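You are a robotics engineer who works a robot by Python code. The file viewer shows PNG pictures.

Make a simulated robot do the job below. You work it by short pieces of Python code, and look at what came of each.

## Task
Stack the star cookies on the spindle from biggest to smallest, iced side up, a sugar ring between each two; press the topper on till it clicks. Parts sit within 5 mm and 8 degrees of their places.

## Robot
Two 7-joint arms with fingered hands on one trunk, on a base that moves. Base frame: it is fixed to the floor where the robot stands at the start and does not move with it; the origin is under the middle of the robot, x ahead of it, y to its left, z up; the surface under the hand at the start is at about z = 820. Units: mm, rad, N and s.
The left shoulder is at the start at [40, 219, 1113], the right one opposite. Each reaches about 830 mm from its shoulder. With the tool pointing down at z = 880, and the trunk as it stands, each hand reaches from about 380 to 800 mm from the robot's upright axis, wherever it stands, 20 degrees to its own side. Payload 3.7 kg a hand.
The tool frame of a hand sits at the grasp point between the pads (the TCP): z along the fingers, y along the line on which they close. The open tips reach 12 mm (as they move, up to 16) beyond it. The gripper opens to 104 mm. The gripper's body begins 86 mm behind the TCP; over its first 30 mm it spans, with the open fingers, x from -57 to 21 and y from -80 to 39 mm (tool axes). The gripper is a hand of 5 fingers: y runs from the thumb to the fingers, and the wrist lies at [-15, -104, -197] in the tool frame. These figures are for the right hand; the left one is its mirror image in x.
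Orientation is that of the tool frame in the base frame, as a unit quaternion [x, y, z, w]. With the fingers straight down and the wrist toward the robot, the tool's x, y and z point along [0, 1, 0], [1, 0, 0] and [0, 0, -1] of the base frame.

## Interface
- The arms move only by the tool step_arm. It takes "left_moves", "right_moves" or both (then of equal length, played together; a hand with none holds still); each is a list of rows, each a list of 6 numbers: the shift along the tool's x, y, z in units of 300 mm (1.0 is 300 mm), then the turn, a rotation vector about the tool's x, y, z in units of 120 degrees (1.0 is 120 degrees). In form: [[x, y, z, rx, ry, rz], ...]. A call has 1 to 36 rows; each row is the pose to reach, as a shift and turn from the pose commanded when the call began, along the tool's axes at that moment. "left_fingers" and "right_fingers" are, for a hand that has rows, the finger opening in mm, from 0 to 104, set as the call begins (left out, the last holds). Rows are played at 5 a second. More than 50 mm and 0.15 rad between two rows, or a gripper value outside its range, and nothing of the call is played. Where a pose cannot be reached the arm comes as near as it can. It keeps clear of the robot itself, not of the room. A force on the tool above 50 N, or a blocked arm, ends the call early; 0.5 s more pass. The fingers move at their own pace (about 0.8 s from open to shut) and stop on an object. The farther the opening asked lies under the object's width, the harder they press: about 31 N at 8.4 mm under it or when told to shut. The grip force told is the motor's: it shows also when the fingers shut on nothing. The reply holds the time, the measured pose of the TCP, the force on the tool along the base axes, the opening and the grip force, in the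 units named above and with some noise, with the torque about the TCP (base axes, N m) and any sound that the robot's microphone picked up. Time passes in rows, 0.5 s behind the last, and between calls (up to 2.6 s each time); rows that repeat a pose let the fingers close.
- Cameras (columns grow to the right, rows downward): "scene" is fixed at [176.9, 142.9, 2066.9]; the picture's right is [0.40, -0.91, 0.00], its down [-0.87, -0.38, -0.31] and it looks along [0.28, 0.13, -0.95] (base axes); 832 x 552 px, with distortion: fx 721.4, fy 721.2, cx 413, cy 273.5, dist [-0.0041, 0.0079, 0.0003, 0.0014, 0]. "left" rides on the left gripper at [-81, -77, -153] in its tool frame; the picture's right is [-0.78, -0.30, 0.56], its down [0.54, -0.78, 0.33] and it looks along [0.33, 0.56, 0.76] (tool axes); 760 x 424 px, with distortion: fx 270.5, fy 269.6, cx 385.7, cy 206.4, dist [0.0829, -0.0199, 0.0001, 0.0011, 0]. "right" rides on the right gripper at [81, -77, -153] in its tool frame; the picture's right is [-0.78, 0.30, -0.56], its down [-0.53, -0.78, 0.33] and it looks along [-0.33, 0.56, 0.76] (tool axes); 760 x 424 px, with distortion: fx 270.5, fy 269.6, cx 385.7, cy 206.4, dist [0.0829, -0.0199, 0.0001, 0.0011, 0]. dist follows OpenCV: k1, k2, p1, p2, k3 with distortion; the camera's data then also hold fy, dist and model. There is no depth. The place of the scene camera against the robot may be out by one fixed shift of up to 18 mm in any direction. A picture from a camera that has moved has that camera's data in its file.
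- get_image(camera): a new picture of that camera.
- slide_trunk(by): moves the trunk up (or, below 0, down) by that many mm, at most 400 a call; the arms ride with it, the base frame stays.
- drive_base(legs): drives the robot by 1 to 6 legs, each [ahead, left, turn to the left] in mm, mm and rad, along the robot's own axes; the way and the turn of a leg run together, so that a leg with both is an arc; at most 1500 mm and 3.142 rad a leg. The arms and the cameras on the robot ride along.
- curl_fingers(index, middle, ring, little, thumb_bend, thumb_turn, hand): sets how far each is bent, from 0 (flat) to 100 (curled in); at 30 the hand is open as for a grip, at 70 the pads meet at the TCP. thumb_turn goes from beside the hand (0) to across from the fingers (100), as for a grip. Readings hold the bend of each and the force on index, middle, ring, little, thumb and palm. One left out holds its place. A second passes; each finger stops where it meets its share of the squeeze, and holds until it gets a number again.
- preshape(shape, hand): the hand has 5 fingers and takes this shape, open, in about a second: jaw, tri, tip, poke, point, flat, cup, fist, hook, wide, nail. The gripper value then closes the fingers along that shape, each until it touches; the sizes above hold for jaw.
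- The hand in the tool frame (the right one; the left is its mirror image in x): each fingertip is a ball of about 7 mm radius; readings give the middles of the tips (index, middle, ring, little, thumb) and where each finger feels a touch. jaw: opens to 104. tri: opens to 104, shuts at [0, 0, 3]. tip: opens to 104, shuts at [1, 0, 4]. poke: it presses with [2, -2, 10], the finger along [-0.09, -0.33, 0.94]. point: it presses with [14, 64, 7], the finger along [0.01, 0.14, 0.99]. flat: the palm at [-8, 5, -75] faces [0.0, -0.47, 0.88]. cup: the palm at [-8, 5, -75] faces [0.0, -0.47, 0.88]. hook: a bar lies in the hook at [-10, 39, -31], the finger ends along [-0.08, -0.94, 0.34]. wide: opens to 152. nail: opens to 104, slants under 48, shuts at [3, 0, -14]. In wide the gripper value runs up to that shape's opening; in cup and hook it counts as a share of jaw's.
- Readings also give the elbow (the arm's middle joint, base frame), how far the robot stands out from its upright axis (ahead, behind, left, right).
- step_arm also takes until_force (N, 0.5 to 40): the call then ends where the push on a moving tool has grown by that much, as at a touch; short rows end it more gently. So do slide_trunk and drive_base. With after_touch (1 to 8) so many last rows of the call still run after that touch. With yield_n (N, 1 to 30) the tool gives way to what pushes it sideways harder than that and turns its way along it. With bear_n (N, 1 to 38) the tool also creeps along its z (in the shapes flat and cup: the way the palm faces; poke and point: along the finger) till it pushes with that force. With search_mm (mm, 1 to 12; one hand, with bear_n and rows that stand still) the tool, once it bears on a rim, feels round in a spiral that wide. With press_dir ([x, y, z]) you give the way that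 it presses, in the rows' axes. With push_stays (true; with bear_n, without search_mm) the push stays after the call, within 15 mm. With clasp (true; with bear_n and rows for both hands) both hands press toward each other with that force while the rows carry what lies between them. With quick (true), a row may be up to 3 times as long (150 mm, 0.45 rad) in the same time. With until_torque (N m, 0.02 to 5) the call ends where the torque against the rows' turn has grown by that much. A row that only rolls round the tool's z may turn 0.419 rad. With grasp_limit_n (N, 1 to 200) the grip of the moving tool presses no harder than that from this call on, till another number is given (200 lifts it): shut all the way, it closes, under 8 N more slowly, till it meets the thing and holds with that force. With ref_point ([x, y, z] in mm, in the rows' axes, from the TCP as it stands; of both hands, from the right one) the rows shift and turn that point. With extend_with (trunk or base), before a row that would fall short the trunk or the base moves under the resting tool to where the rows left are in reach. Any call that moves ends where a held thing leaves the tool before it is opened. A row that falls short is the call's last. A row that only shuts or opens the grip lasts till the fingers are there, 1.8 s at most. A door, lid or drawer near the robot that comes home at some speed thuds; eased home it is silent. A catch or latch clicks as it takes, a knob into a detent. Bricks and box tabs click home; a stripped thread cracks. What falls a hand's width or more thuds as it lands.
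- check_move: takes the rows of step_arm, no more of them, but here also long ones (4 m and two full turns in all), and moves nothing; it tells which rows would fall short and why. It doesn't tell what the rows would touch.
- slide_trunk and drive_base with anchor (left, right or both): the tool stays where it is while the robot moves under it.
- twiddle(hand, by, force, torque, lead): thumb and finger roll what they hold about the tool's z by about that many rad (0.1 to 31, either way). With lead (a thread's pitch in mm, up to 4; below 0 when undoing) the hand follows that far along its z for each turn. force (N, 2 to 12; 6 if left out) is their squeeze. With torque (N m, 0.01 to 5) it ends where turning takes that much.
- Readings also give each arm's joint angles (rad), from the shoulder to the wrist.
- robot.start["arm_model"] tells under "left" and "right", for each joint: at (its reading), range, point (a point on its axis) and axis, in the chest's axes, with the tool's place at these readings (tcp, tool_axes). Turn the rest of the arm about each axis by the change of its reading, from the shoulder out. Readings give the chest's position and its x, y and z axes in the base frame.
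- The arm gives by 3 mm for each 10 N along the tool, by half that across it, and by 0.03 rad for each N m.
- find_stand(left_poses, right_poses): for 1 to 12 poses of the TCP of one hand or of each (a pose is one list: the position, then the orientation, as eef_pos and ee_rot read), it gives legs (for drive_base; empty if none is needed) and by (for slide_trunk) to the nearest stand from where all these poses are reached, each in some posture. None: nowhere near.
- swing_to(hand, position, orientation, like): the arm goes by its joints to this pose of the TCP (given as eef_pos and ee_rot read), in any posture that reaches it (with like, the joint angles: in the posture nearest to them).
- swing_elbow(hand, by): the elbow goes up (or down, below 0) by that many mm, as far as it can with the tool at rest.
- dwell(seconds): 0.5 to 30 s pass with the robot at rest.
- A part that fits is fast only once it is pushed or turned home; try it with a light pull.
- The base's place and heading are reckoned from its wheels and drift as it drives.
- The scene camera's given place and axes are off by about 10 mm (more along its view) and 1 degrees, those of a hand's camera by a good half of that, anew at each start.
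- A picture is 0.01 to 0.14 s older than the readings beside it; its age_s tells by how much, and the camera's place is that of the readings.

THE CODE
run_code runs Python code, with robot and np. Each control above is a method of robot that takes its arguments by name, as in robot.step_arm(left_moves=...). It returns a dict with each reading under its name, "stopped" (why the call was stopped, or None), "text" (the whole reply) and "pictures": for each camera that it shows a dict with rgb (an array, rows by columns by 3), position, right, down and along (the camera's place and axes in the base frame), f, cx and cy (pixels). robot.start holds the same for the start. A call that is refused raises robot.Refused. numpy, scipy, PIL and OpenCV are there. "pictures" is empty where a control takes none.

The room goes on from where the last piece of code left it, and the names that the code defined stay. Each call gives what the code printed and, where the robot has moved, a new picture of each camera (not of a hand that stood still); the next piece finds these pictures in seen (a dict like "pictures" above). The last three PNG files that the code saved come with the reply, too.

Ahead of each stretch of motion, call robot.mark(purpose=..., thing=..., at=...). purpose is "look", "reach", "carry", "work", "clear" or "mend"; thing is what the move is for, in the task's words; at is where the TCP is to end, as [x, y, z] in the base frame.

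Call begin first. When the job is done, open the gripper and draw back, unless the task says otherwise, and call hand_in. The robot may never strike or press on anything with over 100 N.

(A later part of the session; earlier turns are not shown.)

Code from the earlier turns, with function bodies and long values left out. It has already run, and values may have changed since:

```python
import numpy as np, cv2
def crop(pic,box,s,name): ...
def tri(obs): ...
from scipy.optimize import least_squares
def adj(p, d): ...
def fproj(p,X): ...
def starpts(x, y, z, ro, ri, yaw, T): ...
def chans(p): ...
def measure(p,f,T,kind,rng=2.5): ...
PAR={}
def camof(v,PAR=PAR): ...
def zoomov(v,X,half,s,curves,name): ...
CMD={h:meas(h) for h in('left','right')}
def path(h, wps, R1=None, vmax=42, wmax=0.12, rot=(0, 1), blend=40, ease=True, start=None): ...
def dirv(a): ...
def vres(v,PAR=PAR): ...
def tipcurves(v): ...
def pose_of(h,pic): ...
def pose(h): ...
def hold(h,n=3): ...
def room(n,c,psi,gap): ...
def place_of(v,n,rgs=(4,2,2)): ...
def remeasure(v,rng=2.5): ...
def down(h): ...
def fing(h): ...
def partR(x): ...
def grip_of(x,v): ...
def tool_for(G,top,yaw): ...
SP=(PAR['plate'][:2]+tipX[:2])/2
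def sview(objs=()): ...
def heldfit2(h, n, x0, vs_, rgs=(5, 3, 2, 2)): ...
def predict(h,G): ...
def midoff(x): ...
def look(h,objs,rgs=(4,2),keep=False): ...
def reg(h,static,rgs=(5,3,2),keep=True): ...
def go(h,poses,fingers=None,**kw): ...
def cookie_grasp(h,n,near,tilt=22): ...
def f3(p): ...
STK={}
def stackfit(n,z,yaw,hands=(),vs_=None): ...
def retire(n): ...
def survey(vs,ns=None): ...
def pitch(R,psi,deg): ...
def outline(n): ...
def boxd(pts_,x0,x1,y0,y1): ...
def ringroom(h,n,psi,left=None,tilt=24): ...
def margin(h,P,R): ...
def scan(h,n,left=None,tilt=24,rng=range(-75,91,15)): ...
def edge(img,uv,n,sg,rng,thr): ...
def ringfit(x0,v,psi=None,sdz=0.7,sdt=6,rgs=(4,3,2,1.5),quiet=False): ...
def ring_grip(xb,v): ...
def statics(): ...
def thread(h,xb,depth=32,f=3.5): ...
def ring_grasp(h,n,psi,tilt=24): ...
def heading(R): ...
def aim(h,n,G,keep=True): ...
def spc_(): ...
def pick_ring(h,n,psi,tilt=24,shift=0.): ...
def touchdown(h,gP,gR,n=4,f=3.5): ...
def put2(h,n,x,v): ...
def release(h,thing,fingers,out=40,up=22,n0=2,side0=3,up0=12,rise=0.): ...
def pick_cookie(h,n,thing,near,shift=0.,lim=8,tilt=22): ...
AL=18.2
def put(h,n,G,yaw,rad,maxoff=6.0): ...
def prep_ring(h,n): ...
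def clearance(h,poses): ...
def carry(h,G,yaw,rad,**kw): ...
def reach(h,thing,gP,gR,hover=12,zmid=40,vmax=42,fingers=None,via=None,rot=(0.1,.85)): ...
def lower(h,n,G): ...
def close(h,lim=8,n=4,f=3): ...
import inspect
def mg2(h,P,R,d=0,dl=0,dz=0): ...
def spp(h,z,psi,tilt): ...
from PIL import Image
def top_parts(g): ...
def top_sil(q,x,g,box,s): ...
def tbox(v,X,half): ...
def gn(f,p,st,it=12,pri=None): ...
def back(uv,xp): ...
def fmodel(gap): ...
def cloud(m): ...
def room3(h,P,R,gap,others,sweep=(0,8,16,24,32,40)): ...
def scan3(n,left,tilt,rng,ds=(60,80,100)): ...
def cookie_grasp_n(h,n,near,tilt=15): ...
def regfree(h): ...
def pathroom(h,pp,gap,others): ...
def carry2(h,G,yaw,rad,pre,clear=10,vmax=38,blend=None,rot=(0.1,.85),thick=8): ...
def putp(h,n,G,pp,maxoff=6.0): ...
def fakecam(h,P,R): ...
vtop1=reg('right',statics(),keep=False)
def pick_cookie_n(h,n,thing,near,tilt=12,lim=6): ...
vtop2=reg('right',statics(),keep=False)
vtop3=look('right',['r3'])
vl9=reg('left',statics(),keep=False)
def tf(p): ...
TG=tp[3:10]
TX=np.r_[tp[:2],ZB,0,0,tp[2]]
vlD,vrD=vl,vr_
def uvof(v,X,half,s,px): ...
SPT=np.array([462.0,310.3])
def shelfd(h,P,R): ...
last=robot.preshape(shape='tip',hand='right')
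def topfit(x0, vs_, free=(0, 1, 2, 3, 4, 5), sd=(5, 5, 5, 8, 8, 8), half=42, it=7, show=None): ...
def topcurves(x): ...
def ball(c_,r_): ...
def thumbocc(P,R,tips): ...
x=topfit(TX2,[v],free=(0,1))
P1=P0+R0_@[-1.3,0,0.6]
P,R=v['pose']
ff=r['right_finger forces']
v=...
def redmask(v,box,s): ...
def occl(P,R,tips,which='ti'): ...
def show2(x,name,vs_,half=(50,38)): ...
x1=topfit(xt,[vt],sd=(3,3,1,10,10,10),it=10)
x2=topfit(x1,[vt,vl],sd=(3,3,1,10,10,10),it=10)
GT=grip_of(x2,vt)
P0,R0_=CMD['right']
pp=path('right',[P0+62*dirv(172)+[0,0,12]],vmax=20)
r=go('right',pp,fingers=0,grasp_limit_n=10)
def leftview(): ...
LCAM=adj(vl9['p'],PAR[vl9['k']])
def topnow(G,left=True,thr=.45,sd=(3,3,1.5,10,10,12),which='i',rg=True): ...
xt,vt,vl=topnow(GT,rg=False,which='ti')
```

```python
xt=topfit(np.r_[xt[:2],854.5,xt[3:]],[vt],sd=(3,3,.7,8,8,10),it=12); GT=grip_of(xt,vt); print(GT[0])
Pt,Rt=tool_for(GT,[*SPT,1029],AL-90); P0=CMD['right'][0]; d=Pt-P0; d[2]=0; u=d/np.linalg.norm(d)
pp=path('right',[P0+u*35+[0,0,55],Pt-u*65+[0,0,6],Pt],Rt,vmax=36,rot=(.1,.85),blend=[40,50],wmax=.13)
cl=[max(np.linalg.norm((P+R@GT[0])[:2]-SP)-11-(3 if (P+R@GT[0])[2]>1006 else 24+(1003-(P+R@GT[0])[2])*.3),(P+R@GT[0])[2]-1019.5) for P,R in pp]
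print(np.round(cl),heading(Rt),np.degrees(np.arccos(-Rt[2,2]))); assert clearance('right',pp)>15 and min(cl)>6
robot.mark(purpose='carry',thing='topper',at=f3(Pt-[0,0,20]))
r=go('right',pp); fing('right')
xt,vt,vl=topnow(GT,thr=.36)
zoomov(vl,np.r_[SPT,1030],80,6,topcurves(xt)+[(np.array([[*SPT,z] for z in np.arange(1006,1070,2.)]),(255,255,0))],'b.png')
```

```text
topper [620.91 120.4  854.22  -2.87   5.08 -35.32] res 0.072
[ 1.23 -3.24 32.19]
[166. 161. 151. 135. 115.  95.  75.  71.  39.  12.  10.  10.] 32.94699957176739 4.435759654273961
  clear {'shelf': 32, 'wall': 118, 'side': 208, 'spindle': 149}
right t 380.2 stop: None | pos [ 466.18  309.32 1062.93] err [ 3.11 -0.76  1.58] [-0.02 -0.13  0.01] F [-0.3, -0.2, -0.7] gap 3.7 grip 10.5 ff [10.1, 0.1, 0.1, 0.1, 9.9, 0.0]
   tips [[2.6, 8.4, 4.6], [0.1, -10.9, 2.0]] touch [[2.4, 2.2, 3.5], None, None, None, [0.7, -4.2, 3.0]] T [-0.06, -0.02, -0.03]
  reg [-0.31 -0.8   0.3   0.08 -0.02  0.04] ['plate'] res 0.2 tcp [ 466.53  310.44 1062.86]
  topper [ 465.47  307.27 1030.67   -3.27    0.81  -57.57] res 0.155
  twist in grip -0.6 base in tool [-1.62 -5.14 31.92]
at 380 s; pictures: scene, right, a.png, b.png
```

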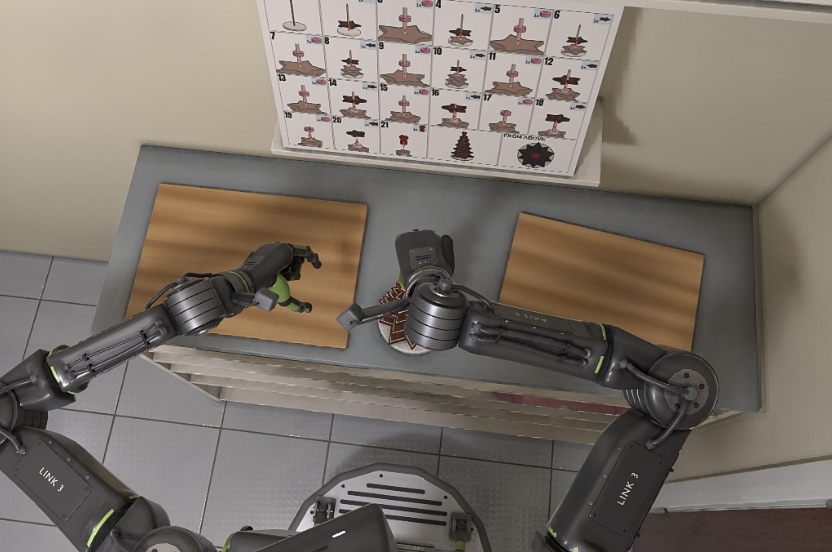

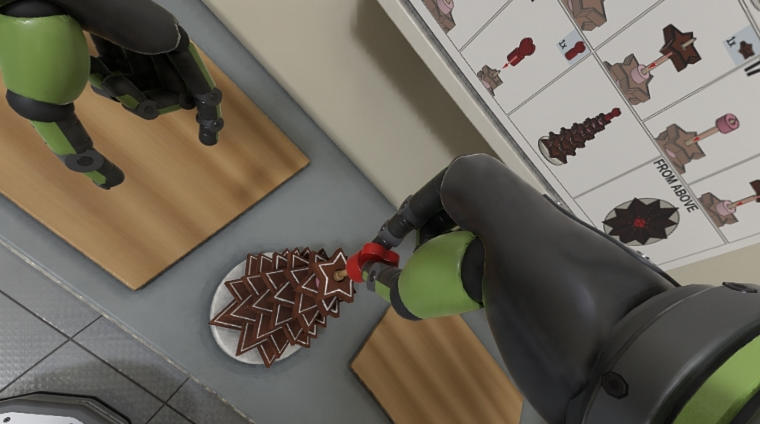

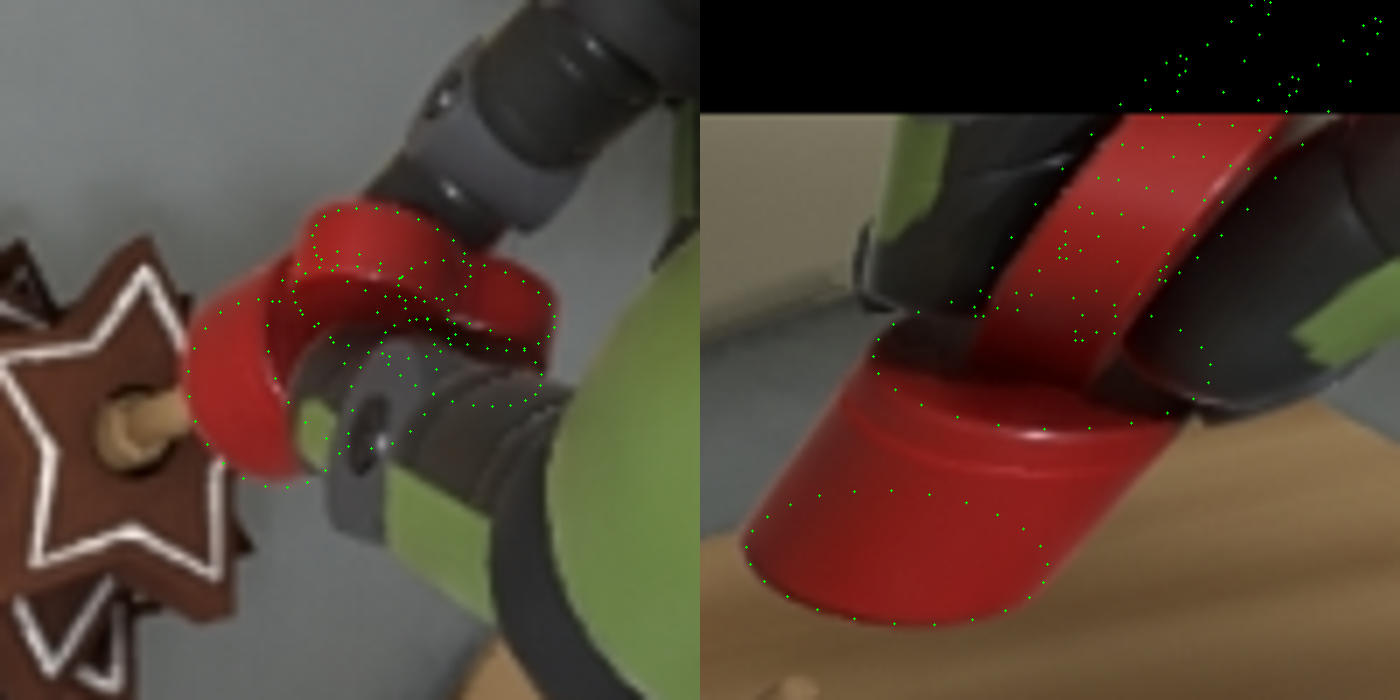

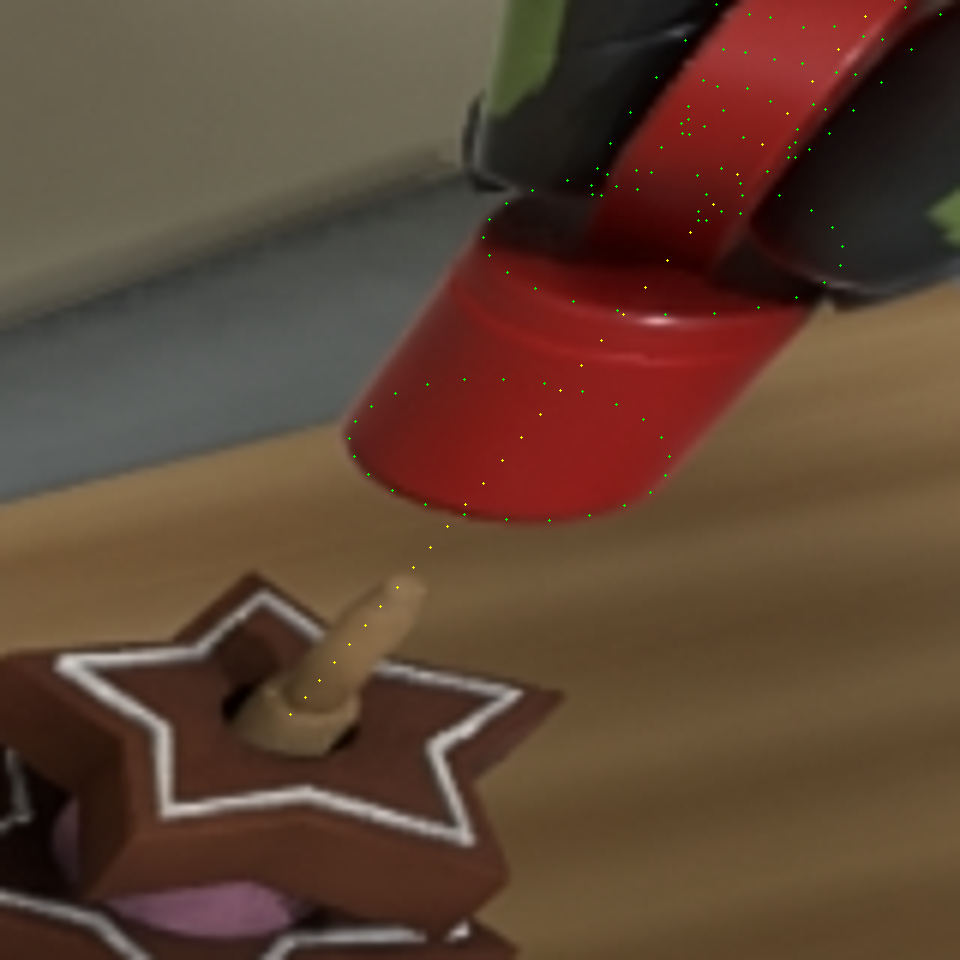

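```python
from scipy.ndimage import map_coordinates, distance_transform_edt, gaussian_filter
XD=STK['cD'].copy(); TDs=(np.arange(10)[:,None]+np.linspace(.18,.82,8)).ravel()
icef=lambda T: starpts(0,0,0.45,PAR['cD'][3],PAR['cD'][4],0,T)@partR(XD).T+XD[:3]
def regtop(v):
    k=v['k']; chans(v['p']); v['objs']=['plate']
    for rg in (3,2):
        remeasure(v,rg); m=measure(camof(v),icef,TDs,'ice',rg)
        def f(d):
            PAR[k][:]=d; return np.r_[vres(v)*.5,((fproj(camof(v),icef(m[:,0]))-m[:,1:3])*m[:,3:5]).sum(1)/.3,d/[1,1,1,.12,.12,.12]]
        s_=least_squares(f,PAR[k].copy(),loss='cauchy'); PAR[k][:]=s_.x
    print('  on top star',v['cam'],s_.x,len(m),np.median(np.abs(s_.fun)).round(2)); return v
def top_surface(g):
    R,Hc,a,rl,hl,t,ht=g; A=np.arange(120)*np.pi/60
    S=[np.c_[R*np.cos(A),R*np.sin(A),np.full(120,z)] for z in np.linspace(0,Hc,12)]; A=A[::2]
    for s in(1,-1): S+=[np.c_[s*a+rl*np.cos(A),np.full(60,y),hl+rl*np.sin(A)][(np.sin(A)>-.45)] for y in np.linspace(-t/2,t/2,6)]
    return np.vstack(S)
def top_edges(v,x,g,rg=3.):
    q=camof(v); S=top_surface(g); uv=fproj(q,S@partR(x).T+x[:3]); s=8; b=np.r_[uv.min(0)-6,uv.max(0)+6].astype(int)
    m=np.zeros(((b[3]-b[1])*s,(b[2]-b[0])*s),np.uint8); o=m.copy(); px=lambda X:(fproj(q,X)-b[:2]+.5)*s-.5
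    for Pn in top_parts(g): cv2.fillConvexPoly(m,cv2.convexHull(np.round(px(Pn@partR(x).T+x[:3])).astype(np.int32)),1)
    for Pn in v.get('occ',[]): cv2.fillConvexPoly(o,cv2.convexHull(np.round(px(Pn)).astype(np.int32)),1)
    sd=gaussian_filter(distance_transform_edt(1-m)-distance_transform_edt(m),4)/s; gy,gx=np.gradient(sd)
    p=(uv-b[:2]+.5)*s-.5; at=lambda im: map_coordinates(im,[p[:,1],p[:,0]],order=1)
    d=at(sd); N=np.c_[at(gx),at(gy)]; N/=np.linalg.norm(N,axis=1)[:,None]+1e-9; ok=(d>-.12)&(at(o.astype(float))<.5); img=v['p']['rgb'].astype(float); H_,W_=img.shape[:2]
    out=[]; seen_=set(); t=np.arange(-rg-1.5,rg+1.6,.25)
    for i in np.where(ok)[0][np.argsort(-d[ok])]:
        key=tuple((uv[i]/1.5).astype(int))
        if key in seen_: continue
        seen_.add(key); L=uv[i]+t[:,None]*N[i]
        if L.min()<1 or L[:,0].max()>W_-2 or L[:,1].max()>H_-2: continue
        C=np.stack([map_coordinates(img[...,c],[L[:,1],L[:,0]],order=1) for c in range(3)],1); fg,bg=C[:4].mean(0),C[-4:].mean(0)
        if fg[1]/(fg[0]+3)>.4 or bg[1]/(bg[0]+3)<.44 or np.linalg.norm(fg-bg)<18: continue
        al=(C[:,1]-C[:,0]*.25); gr=np.gradient(al); j=gr[4:-4].argmax()+4; w=np.clip(gr[j-3:j+4]-gr[j]*.3,0,None)
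        out.append(np.r_[i,uv[i]+(t[j-3:j+4]@w/w.sum())*N[i],N[i]])
    return np.array(out)
def topfit2(x0,vs_,g=None,fitg=False,sd=(3,3,1.5,8,8,12),rgs=(3,2,1.5,1.5)):
    x=np.array(x0,float); g0=(TG if g is None else g).copy(); g=g0.copy(); x0=x.copy()
    for rg in rgs:
        M=[(camof(v),top_edges(v,x,g,rg)) for v in vs_]
        def f(p):
            gg=np.r_[p[6:12],g0[6]] if fitg else g; S=top_surface(gg)@partR(p).T+p[:3]
            return np.concatenate([((fproj(q,S[m[:,0].astype(int)])-m[:,1:3])*m[:,3:5]).sum(1)/.4 for q,m in M if len(m)]+[(p[:6]-x0)/sd,(p[6:]-g0[:6])/.5 if fitg else []])
        s_=least_squares(f,np.r_[x,g[:6]] if fitg else x,loss='cauchy'); x=s_.x[:6]
        if fitg: g=np.r_[s_.x[6:],g0[6]]
    sdv=np.sqrt(np.diag(np.linalg.inv(s_.jac.T@s_.jac)))[:6]
    print('  topper',x,'n',[len(m) for q,m in M],'res',np.median(np.abs(s_.fun)).round(2),'sd',sdv,g if fitg else ''); return (x,g) if fitg else x
for v in(vlD,vrD): old=PAR[v['k']].copy()
X=np.r_[SP,1005]; obs=[(vlD,uvof(vlD,X,45,10,(650,243)),uvof(vlD,X,45,10,(488,447))),(vrD,uvof(vrD,X,45,10,(506,392)),uvof(vrD,X,45,10,(466,460)))]
for v in(vlD,vrD): regtop(v)
print(tri([(camof(o[0]),o[1]) for o in obs]),tri([(camof(o[0]),o[2]) for o in obs]))
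for v in(vtop1,vtop2,vtop3): v.pop('occ',None); v.pop('thr',None)
x_,TG2=topfit2(TX,[vtop1,vtop2,vtop3,vl9],fitg=True,sd=(3,3,.2,.5,.5,10))
regtop(vt); regtop(vl); vl['occ']=occl(*vt['pose'],vt['tips'],'ti')
xt2,TG3=topfit2(xt,[vt,vl],g=TG2,fitg=True); TG=TG3; show2(xt2,'a.png',[vt,vl],half=(40,70))
```

```text
on top star l [ 0.54 -0.48  0.63  0.08  0.03 -0.01] 69 0.28
  on top star r [ 0.04 -0.92  2.29  0.02 -0.01 -0.03] 79 0.15
(array([ 461.99,  310.35, 1019.49]), [array([0., 0.]), array([ 0., -0.])]) (array([ 462.03,  310.09, 1006.18]), [array([-0.2, -0.3]), array([-0.2,  0.2])])
  topper [692.61 113.74 826.2    0.26   0.15 -19.92] n [118, 72, 99, 70] res 0.63 sd [0.08 0.08 0.2  0.19 0.19 0.39] [10.48 17.02  5.47  8.14 30.92  6.76 19.58]
  on top star r [-1.43 -0.47  1.57  0.06 -0.01 -0.03] 62 0.16
  on top star l [-0.96  1.41  0.51  0.16  0.03 -0.1 ] 71 0.34
  topper [ 465.33  308.57 1030.56   -3.62   -2.97  -59.78] n [79, 85] res 0.39 sd [0.13 0.12 0.09 0.41 0.58 0.86] [10.58 17.42  4.85  7.97 32.98  6.83 19.58]
at 380 s; pictures: a.png
```

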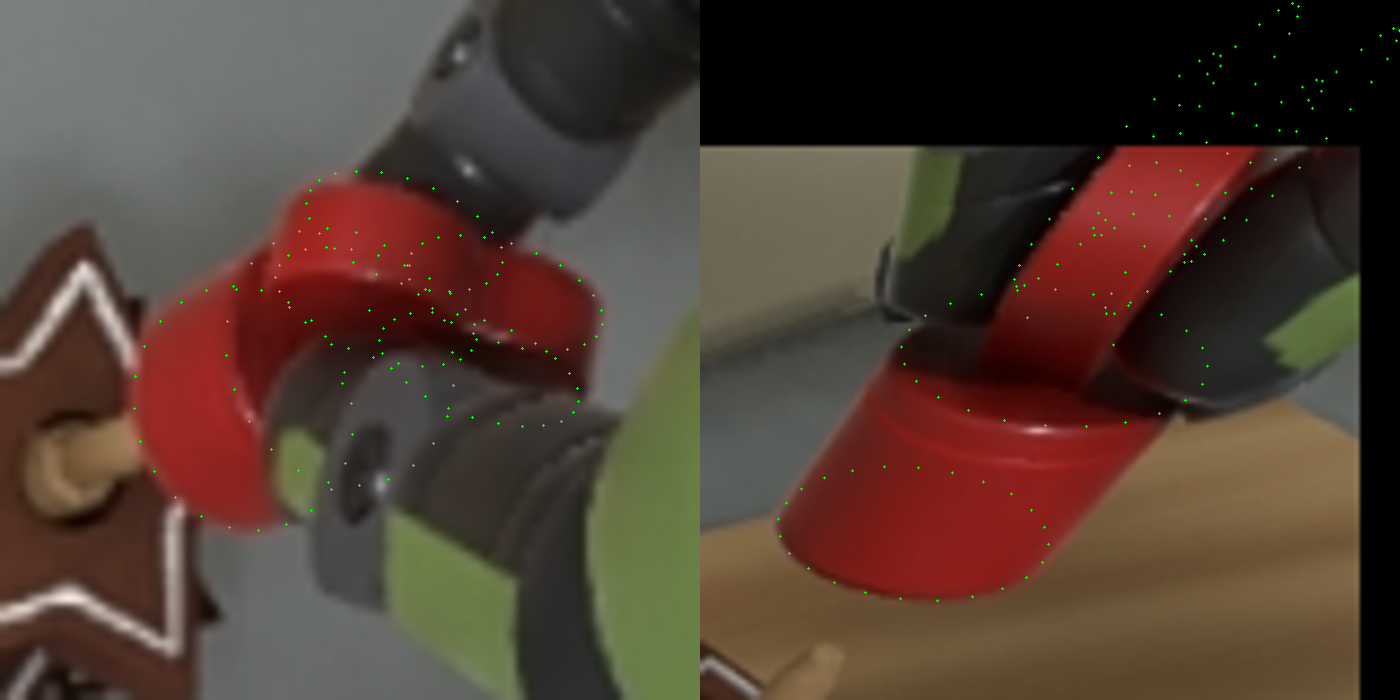

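```python
TG=TG2.copy()
xs=[topfit2(xt+d,[vt,vl],rgs=(4,3,2,1.5,1.5)) for d in ([0,0,0,0,0,0],[0,1,0,-3,3,0],[0,1,0,0,0,-6])]
xt2=xs[0]; show2(xt2,'a.png',[vt,vl],half=(40,70))
ims=[]
for v,hf in((vt,40),(vl,70)):
    m=top_edges(v,xt2,TG,2); c_=fproj(camof(v),(xt2[:3]+[0,0,17])[None])[0]; b=np.array([int(c_[0]-hf),int(c_[1]-hf)]); im=zoomov(v,xt2[:3]+[0,0,17],hf,350/hf,[],None)
    S=fproj(camof(v),top_surface(TG)[m[:,0].astype(int)]@partR(xt2).T+xt2[:3])
    for a,e in zip(m[:,1:3],S):
        cv2.circle(im,tuple(np.round((a-b+.5)*350/hf-.5).astype(int).tolist()),2,(255,255,0),-1); cv2.circle(im,tuple(np.round((e-b+.5)*350/hf-.5).astype(int).tolist()),1,(0,255,255),-1)
    ims.append(im[:700,:700])
Image.fromarray(np.hstack(ims)).save('b.png')
```

```text
topper [ 465.01  308.68 1030.39   -3.02   -0.94  -53.85] n [79, 95] res 0.43 sd [0.09 0.09 0.07 0.24 0.29 0.81] 
  topper [ 465.02  308.66 1030.4    -3.07   -1.05  -53.66] n [78, 95] res 0.43 sd [0.09 0.09 0.07 0.26 0.3  0.82] 
  topper [ 465.03  308.65 1030.39   -3.24   -0.92  -61.39] n [80, 99] res 0.53 sd [0.1  0.1  0.07 0.29 0.36 1.3 ] 
Traceback (most recent call last):
  File "code133", line 11, in <module>
    Image.fromarray(np.hstack(ims)).save('b.png')
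                    ~~~~~~~~~^^^^^
ValueError: all the input array dimensions except for the concatenation axis must match exactly, but along dimension 0, the array at index 0 has size 700 and the array at index 1 has size 695
at 380 s; pictures: a.png
```

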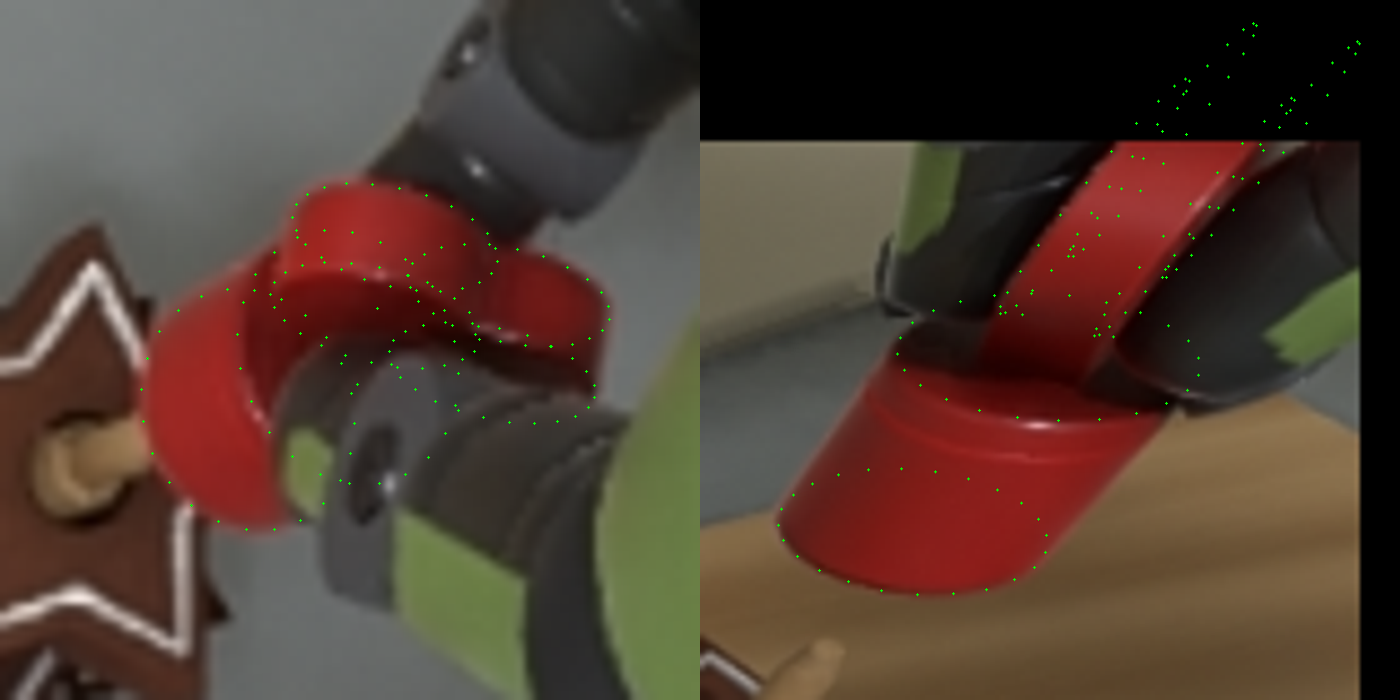

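```python
def topnow2(G,name='a.png',x0=None):
    v=look('right',['plate']); regtop(v); v['pose']=pose_of('right',adj(v['p'],PAR[v['k']])); CMD['right']=v['pose']; v['occ']=occl(*v['pose'],v['tips'],'t')
    w=leftview(); regtop(w); w['occ']=occl(*v['pose'],v['tips'],'ti')
    x=topfit2(predict('right',G) if x0 is None else x0,[v,w],rgs=(5,4,3,2,1.5,1.5)); show2(x,name,[v,w],half=(42,75))
    print('  off peg',x[:2]-SPT,'twist in grip',round((x[5]+90-heading(v['pose'][1])+90)%180-90,1),'base in tool',grip_of(x,v)[0]); return x,v,w
vt['pose']=pose_of('right',adj(vt['p'],PAR[vt['k']])); CMD['right']=vt['pose']; xt2[5]=-55.5
GT=grip_of(xt2,vt); Pt,Rt=tool_for(GT,[*SPT,1023.0],AL-90)
pp=path('right',[Pt],Rt,vmax=5,wmax=.1,ease=False); print(len(pp),heading(Rt),np.degrees(np.arccos(-Rt[2,2])))
r=go('right',pp); fing('right')
xt,vt,vl=topnow2(GT)
```

```text
3 16.46079836067271 5.750872798286053
right t 381.3 stop: None | pos [ 462.59  309.25 1052.73] err [-1.54 -0.83 -1.1 ] [-0.02 -0.02  0.03] F [0.7, 0.1, -1.3] gap 3.7 grip 10.7 ff [10.1, 0.0, 0.0, 0.0, 10.0, 0.0]
   tips [[2.6, 8.4, 4.6], [0.1, -10.9, 2.0]] touch [[2.1, 3.0, 4.2], None, None, None, [0.4, -3.8, 3.0]] T [0.0, 0.0, 0.0]
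  on top star r [ 0.86 -0.64  0.21  0.03  0.05  0.  ] 63 0.18
  on top star l [-1.41  1.21  0.42  0.08  0.02 -0.07] 68 0.3
  topper [ 461.84  309.07 1022.46    0.06   -0.07  -71.18] n [72, 93] res 0.5 sd [0.12 0.13 0.1  0.33 0.33 0.98] 
  off peg [-0.16 -1.23] twist in grip 2.3 base in tool [-0.6  -4.63 30.69]
at 381 s; pictures: scene, right, a.png
```

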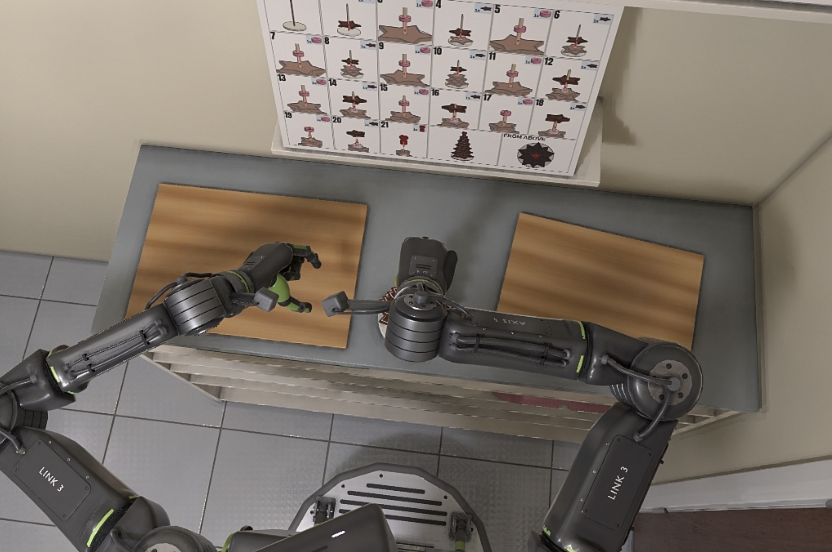

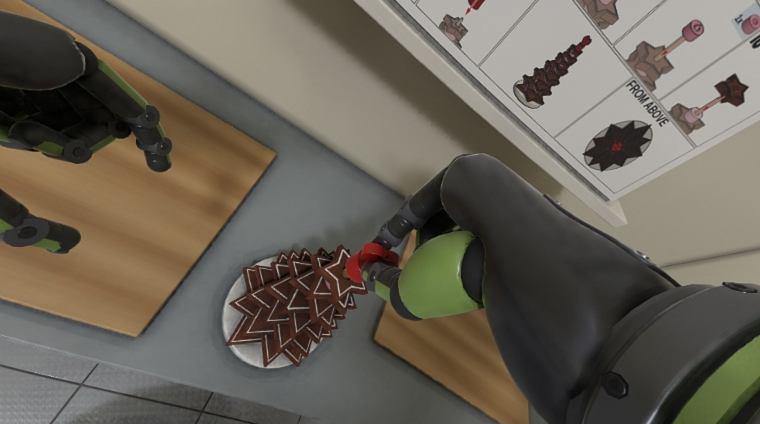

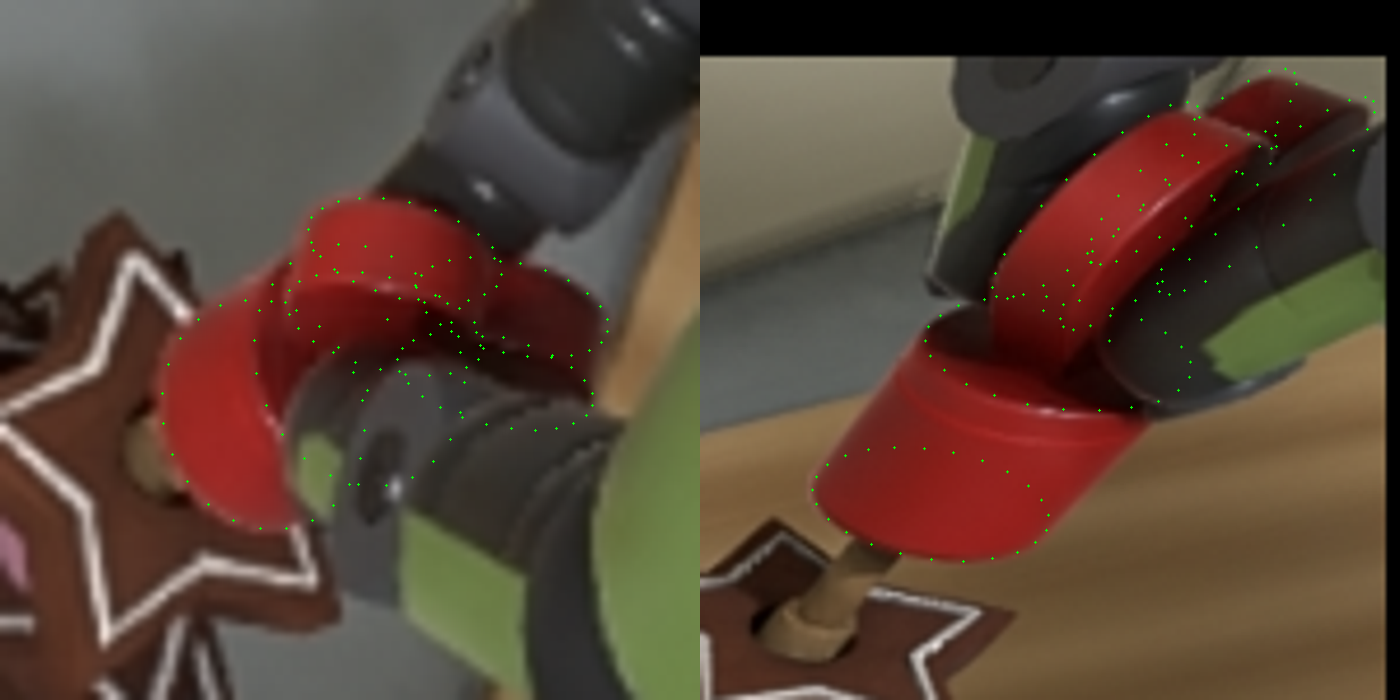

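```python
GT=grip_of(xt,vt); P0,R0_=CMD['right']; d=np.r_[(SPT-xt[:2])*.8,0]
robot.mark(purpose='work',thing='topper',at=f3(P0+d-[0,0,16.5]))
r=go('right',[(P0+d*min(1,z/1.5)-[0,0,z],R0_) for z in np.arange(1,17.1,1.6)],until_force=3); fing('right')
print([l for l in r['text'].split('\n') if 'sound' in l or 'click' in l or 'stop' in l])
xt,vt,vl=topnow2(GT)
```

```text
right t 383.8 stop: None | pos [ 464.3   309.81 1038.23] err [ 0.53 -0.22  1.78] [ 0.14  0.   -0.04] F [-0.3, 0.6, 1.8] gap 3.8 grip 9.5 ff [10.4, 0.0, 0.1, 0.0, 10.4, 0.1]
   tips [[2.6, 8.4, 4.6], [1.7, -10.5, 2.9]] touch [[1.7, 2.2, 4.0], None, None, None, [1.4, -5.2, 2.3]] T [0.03, 0.0, -0.01]
[]
  on top star r [ 0.3   0.6   1.16 -0.01 -0.02 -0.07] 45 0.2
  on top star l [ 0.06  0.59  1.16  0.01 -0.02 -0.04] 56 0.33
  topper [ 460.91  310.24 1004.75    1.93    5.64  -73.89] n [76, 67] res 1.06 sd [0.23 0.21 0.18 0.45 0.52 1.2 ] 
  off peg [-1.09 -0.06] twist in grip -0.4 base in tool [ 1.04 -6.51 32.14]
at 384 s; pictures: scene, right, a.png
```

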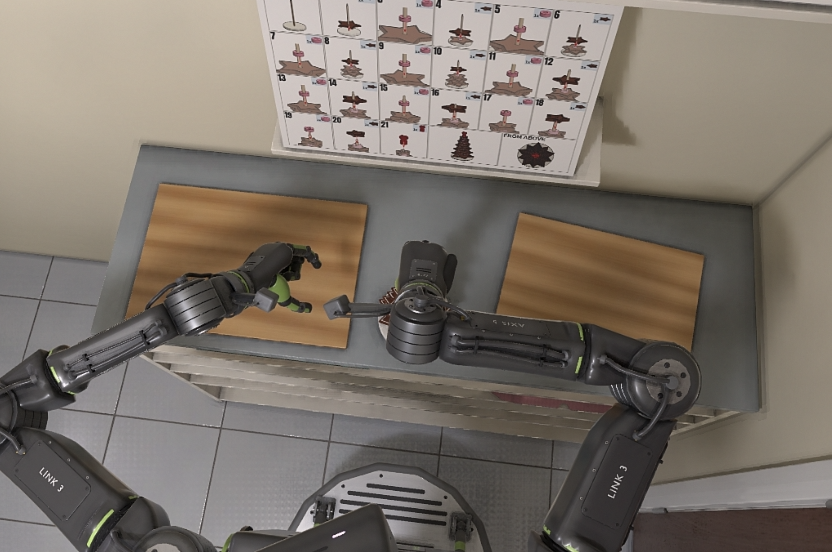

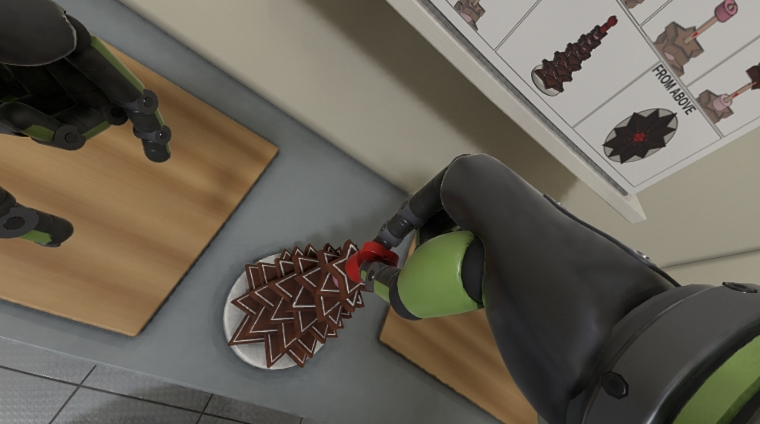

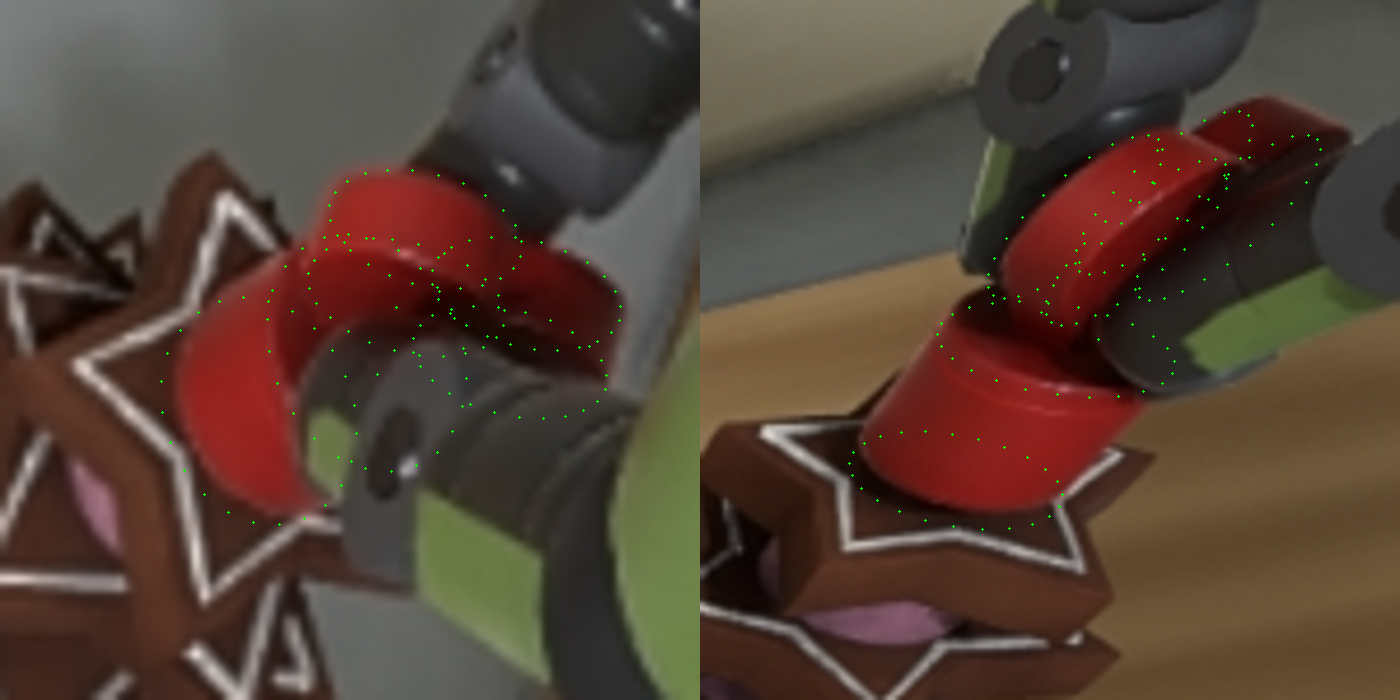

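```python
src=inspect.getsource(top_edges).replace("al=(C[:,1]-C[:,0]*.25)","al=(C[:,1]-C[:,0])").replace("bg[1]/(bg[0]+3)<.44","bg[1]/(bg[0]+3)<.36")
exec(src,globals())
x0=np.r_[SPT,1007.8,0,0,-72]
xt=topfit2(x0,[vt,vl],rgs=(4,3,2,1.5,1.5)); show2(xt,'a.png',[vt,vl],half=(42,75)); print(grip_of(xt,vt)[0],GT[0]); xpre=xt.copy(); vlpre=vl
```

```text
topper [ 462.01  310.14 1008.07   -0.17   -1.03  -74.91] n [72, 72] res 0.52 sd [0.1  0.11 0.14 0.31 0.25 0.76] 
[ 0.75 -5.18 28.91] [-0.6  -4.63 30.69]
at 384 s; pictures: a.png
```

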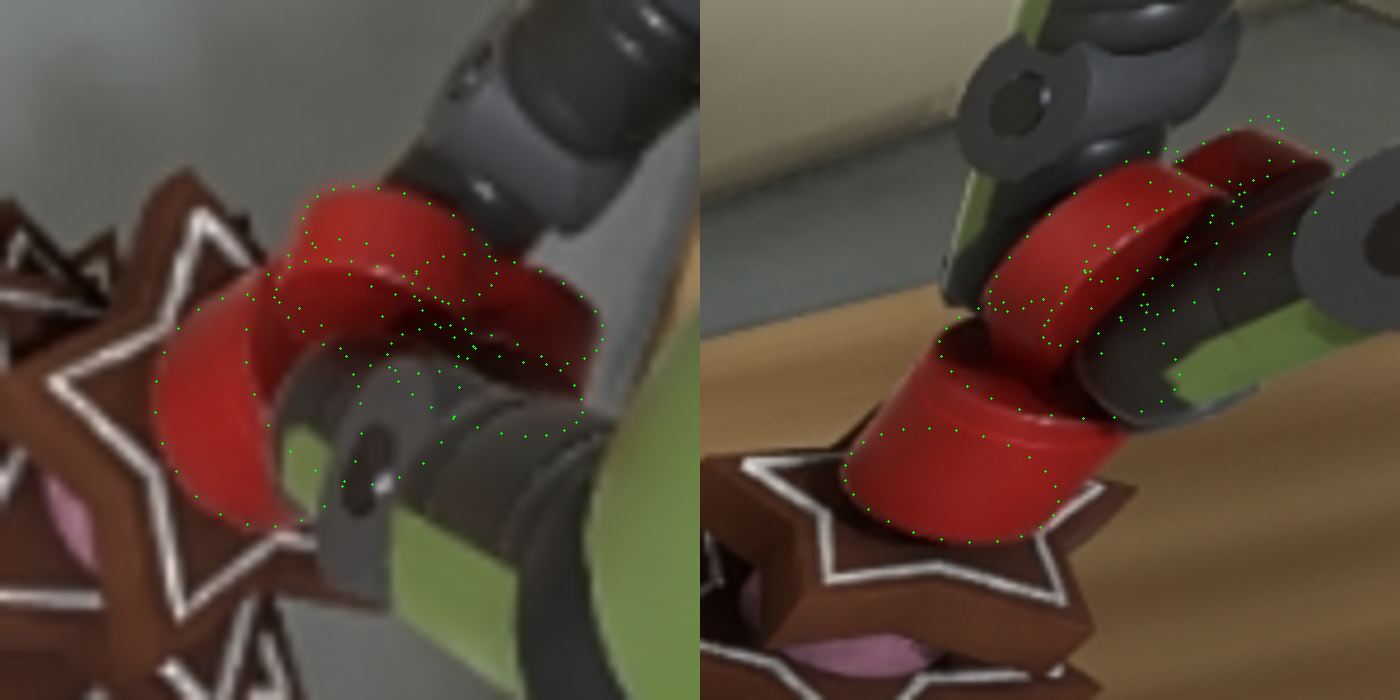

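```python
GT=grip_of(xt,vt)
robot.mark(purpose='work',thing='topper',at=f3(CMD['right'][0]-[0,0,4]))
r=go('right',hold('right',6),bear_n=12,press_dir=down('right')); fing('right')
print([l for l in r['text'].split('\n') if not l.startswith(('left','right_j','right_e','chest','trunk','stands','robot x'))])
xt,vt,vl=topnow2(GT,x0=np.r_[SPT,1006.8,0,0,-74])
```

```text
right t 385.1 stop: None | pos [ 463.09  310.04 1038.33] err [-1.79  1.01  1.04] [ 0.17 -0.02  0.06] F [-1.1, -0.5, 12.3] gap 2.4 grip 9.7 ff [11.3, 0.0, 0.0, 0.1, 15.0, 0.0]
   tips [[2.6, 8.4, 4.6], [1.3, -9.0, 3.0]] touch [[1.9, 2.9, 3.9], None, None, None, [1.9, -6.6, 5.3]] T [-0.04, 0.07, 0.01]
['time: 385.1', 'right_contact_force: [-1.1, -0.5, 12.3]', 'right_mean force: [-0.39, -0.4, 10.26]', 'right_ft_torque: [-0.04, 0.07, 0.01]', 'right_finger_gap: 2.4', 'right_grip_force: 9.7', 'right_shape: tip', 'right_bend: [68.0, 100.0, 100.0, 100.0, 68.0, 100.0]', 'right_finger forces: [11.3, 0.0, 0.0, 0.1, 15.0, 0.0]', 'right_fingertips: [[2.6, 8.4, 4.6], [-8.7, -1.8, -58.6], [-25.1, -3.7, -66.2], [-37.2, -5.7, -69.7], [1.3, -9.0, 3.0]]', 'right_touch: [[1.9, 2.9, 3.9], -, -, -, [1.9, -6.6, 5.3]]', "right joints allow a turn about the tool's z of: [2.269, -3.84]"]
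  on top star r [ 0.15  0.63  2.33 -0.01  0.01  0.01] 44 0.14
  on top star l [ 0.1   0.8   0.78  0.   -0.02 -0.03] 55 0.31
  topper [ 462.11  310.23 1007.58   -0.25   -0.86  -74.46] n [78, 73] res 0.48 sd [0.11 0.12 0.14 0.3  0.22 0.68] 
  off peg [ 0.11 -0.07] twist in grip -1.0 base in tool [ 0.45 -4.65 28.63]
at 385 s; pictures: scene, a.png
```

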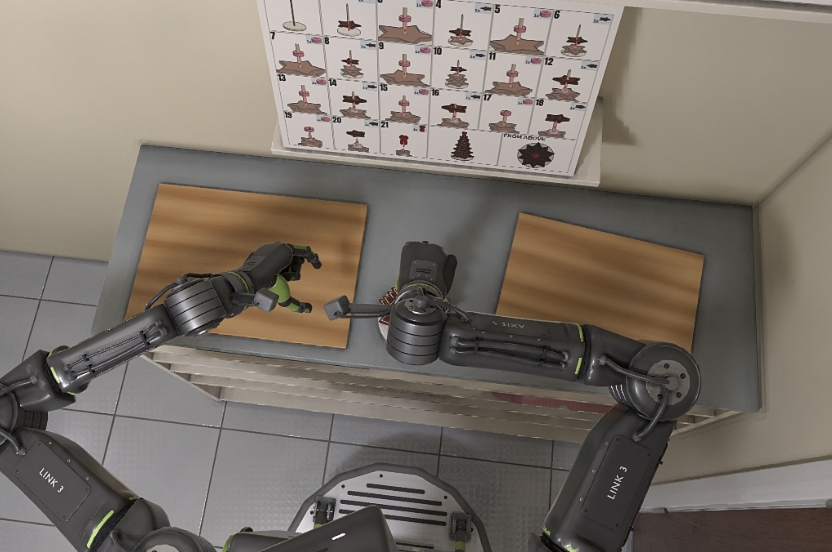

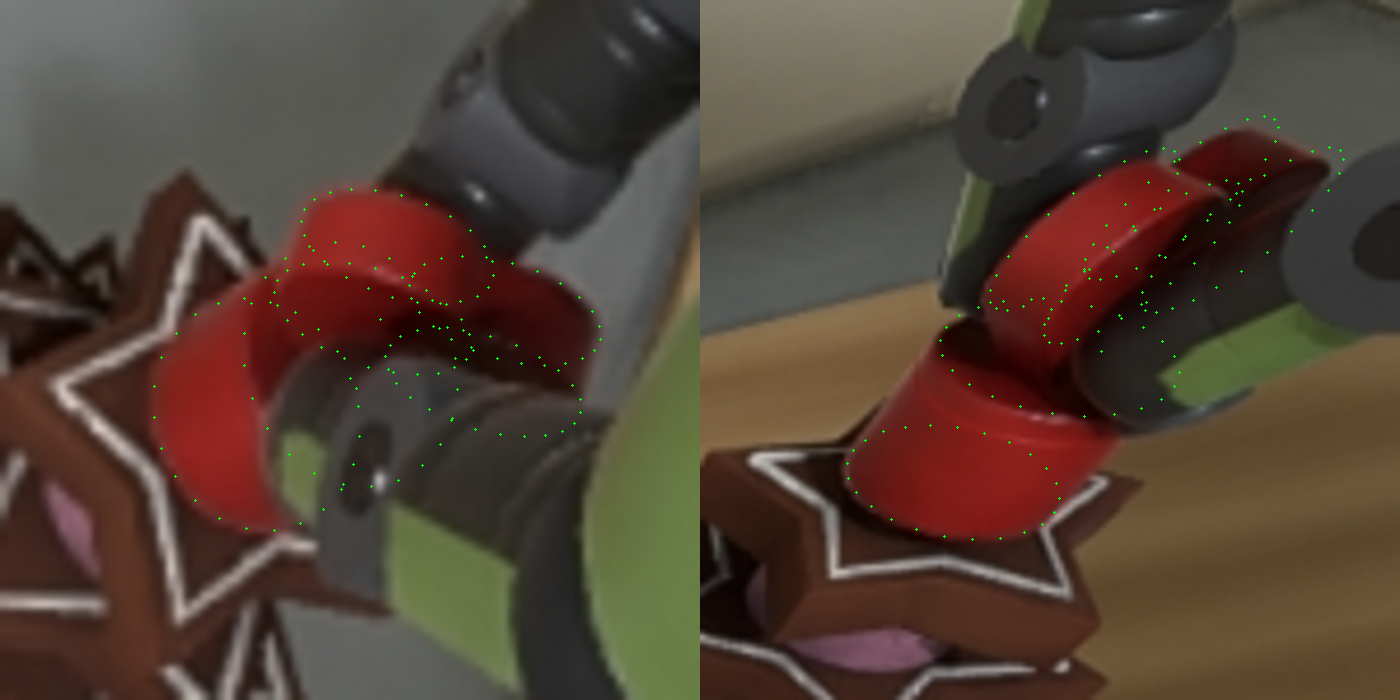

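```python
def rep(r): print([l for l in r['text'].split('\n') if not l.startswith(('left','right_j','right j','right_e','chest','trunk','stands','robot x','right_fingertips','right_bend','right_shape'))])
r=go('right',hold('right',6),bear_n=20,press_dir=down('right')); rep(r)
xt,vt,vl=topnow2(GT,x0=np.r_[SPT,1006.8,0,0,-74])
```

```text
right t 386.5 stop: None | pos [ 461.89  310.08 1037.24] err [-2.51  0.88  0.75] [ 0.28 -0.22 -0.08] F [-0.4, 0.0, 18.9] gap 2.7 grip 10.7 ff [12.7, 0.0, 0.0, 0.0, 19.1, 0.0]
['time: 386.5', 'right_contact_force: [-0.4, 0.0, 18.9]', 'right_mean force: [-0.78, -1.0, 17.99]', 'right_ft_torque: [0.0, 0.12, 0.0]', 'right_finger_gap: 2.7', 'right_grip_force: 10.7', 'right_finger forces: [12.7, 0.0, 0.0, 0.0, 19.1, 0.0]', 'right_touch: [[1.9, 4.6, 3.9], -, -, -, [-0.1, -7.9, 8.5]]']
  on top star r [ 0.21  0.34  2.57 -0.   -0.01 -0.01] 45 0.16
  on top star l [ 0.27  1.32  0.1  -0.03  0.01 -0.12] 57 0.28
  topper [ 462.18  310.24 1007.55   -0.11   -1.1   -74.61] n [70, 59] res 0.49 sd [0.11 0.12 0.14 0.28 0.24 0.73] 
  off peg [ 0.18 -0.06] twist in grip -1.0 base in tool [-0.09 -3.86 27.56]
at 387 s; pictures: scene, a.png
```

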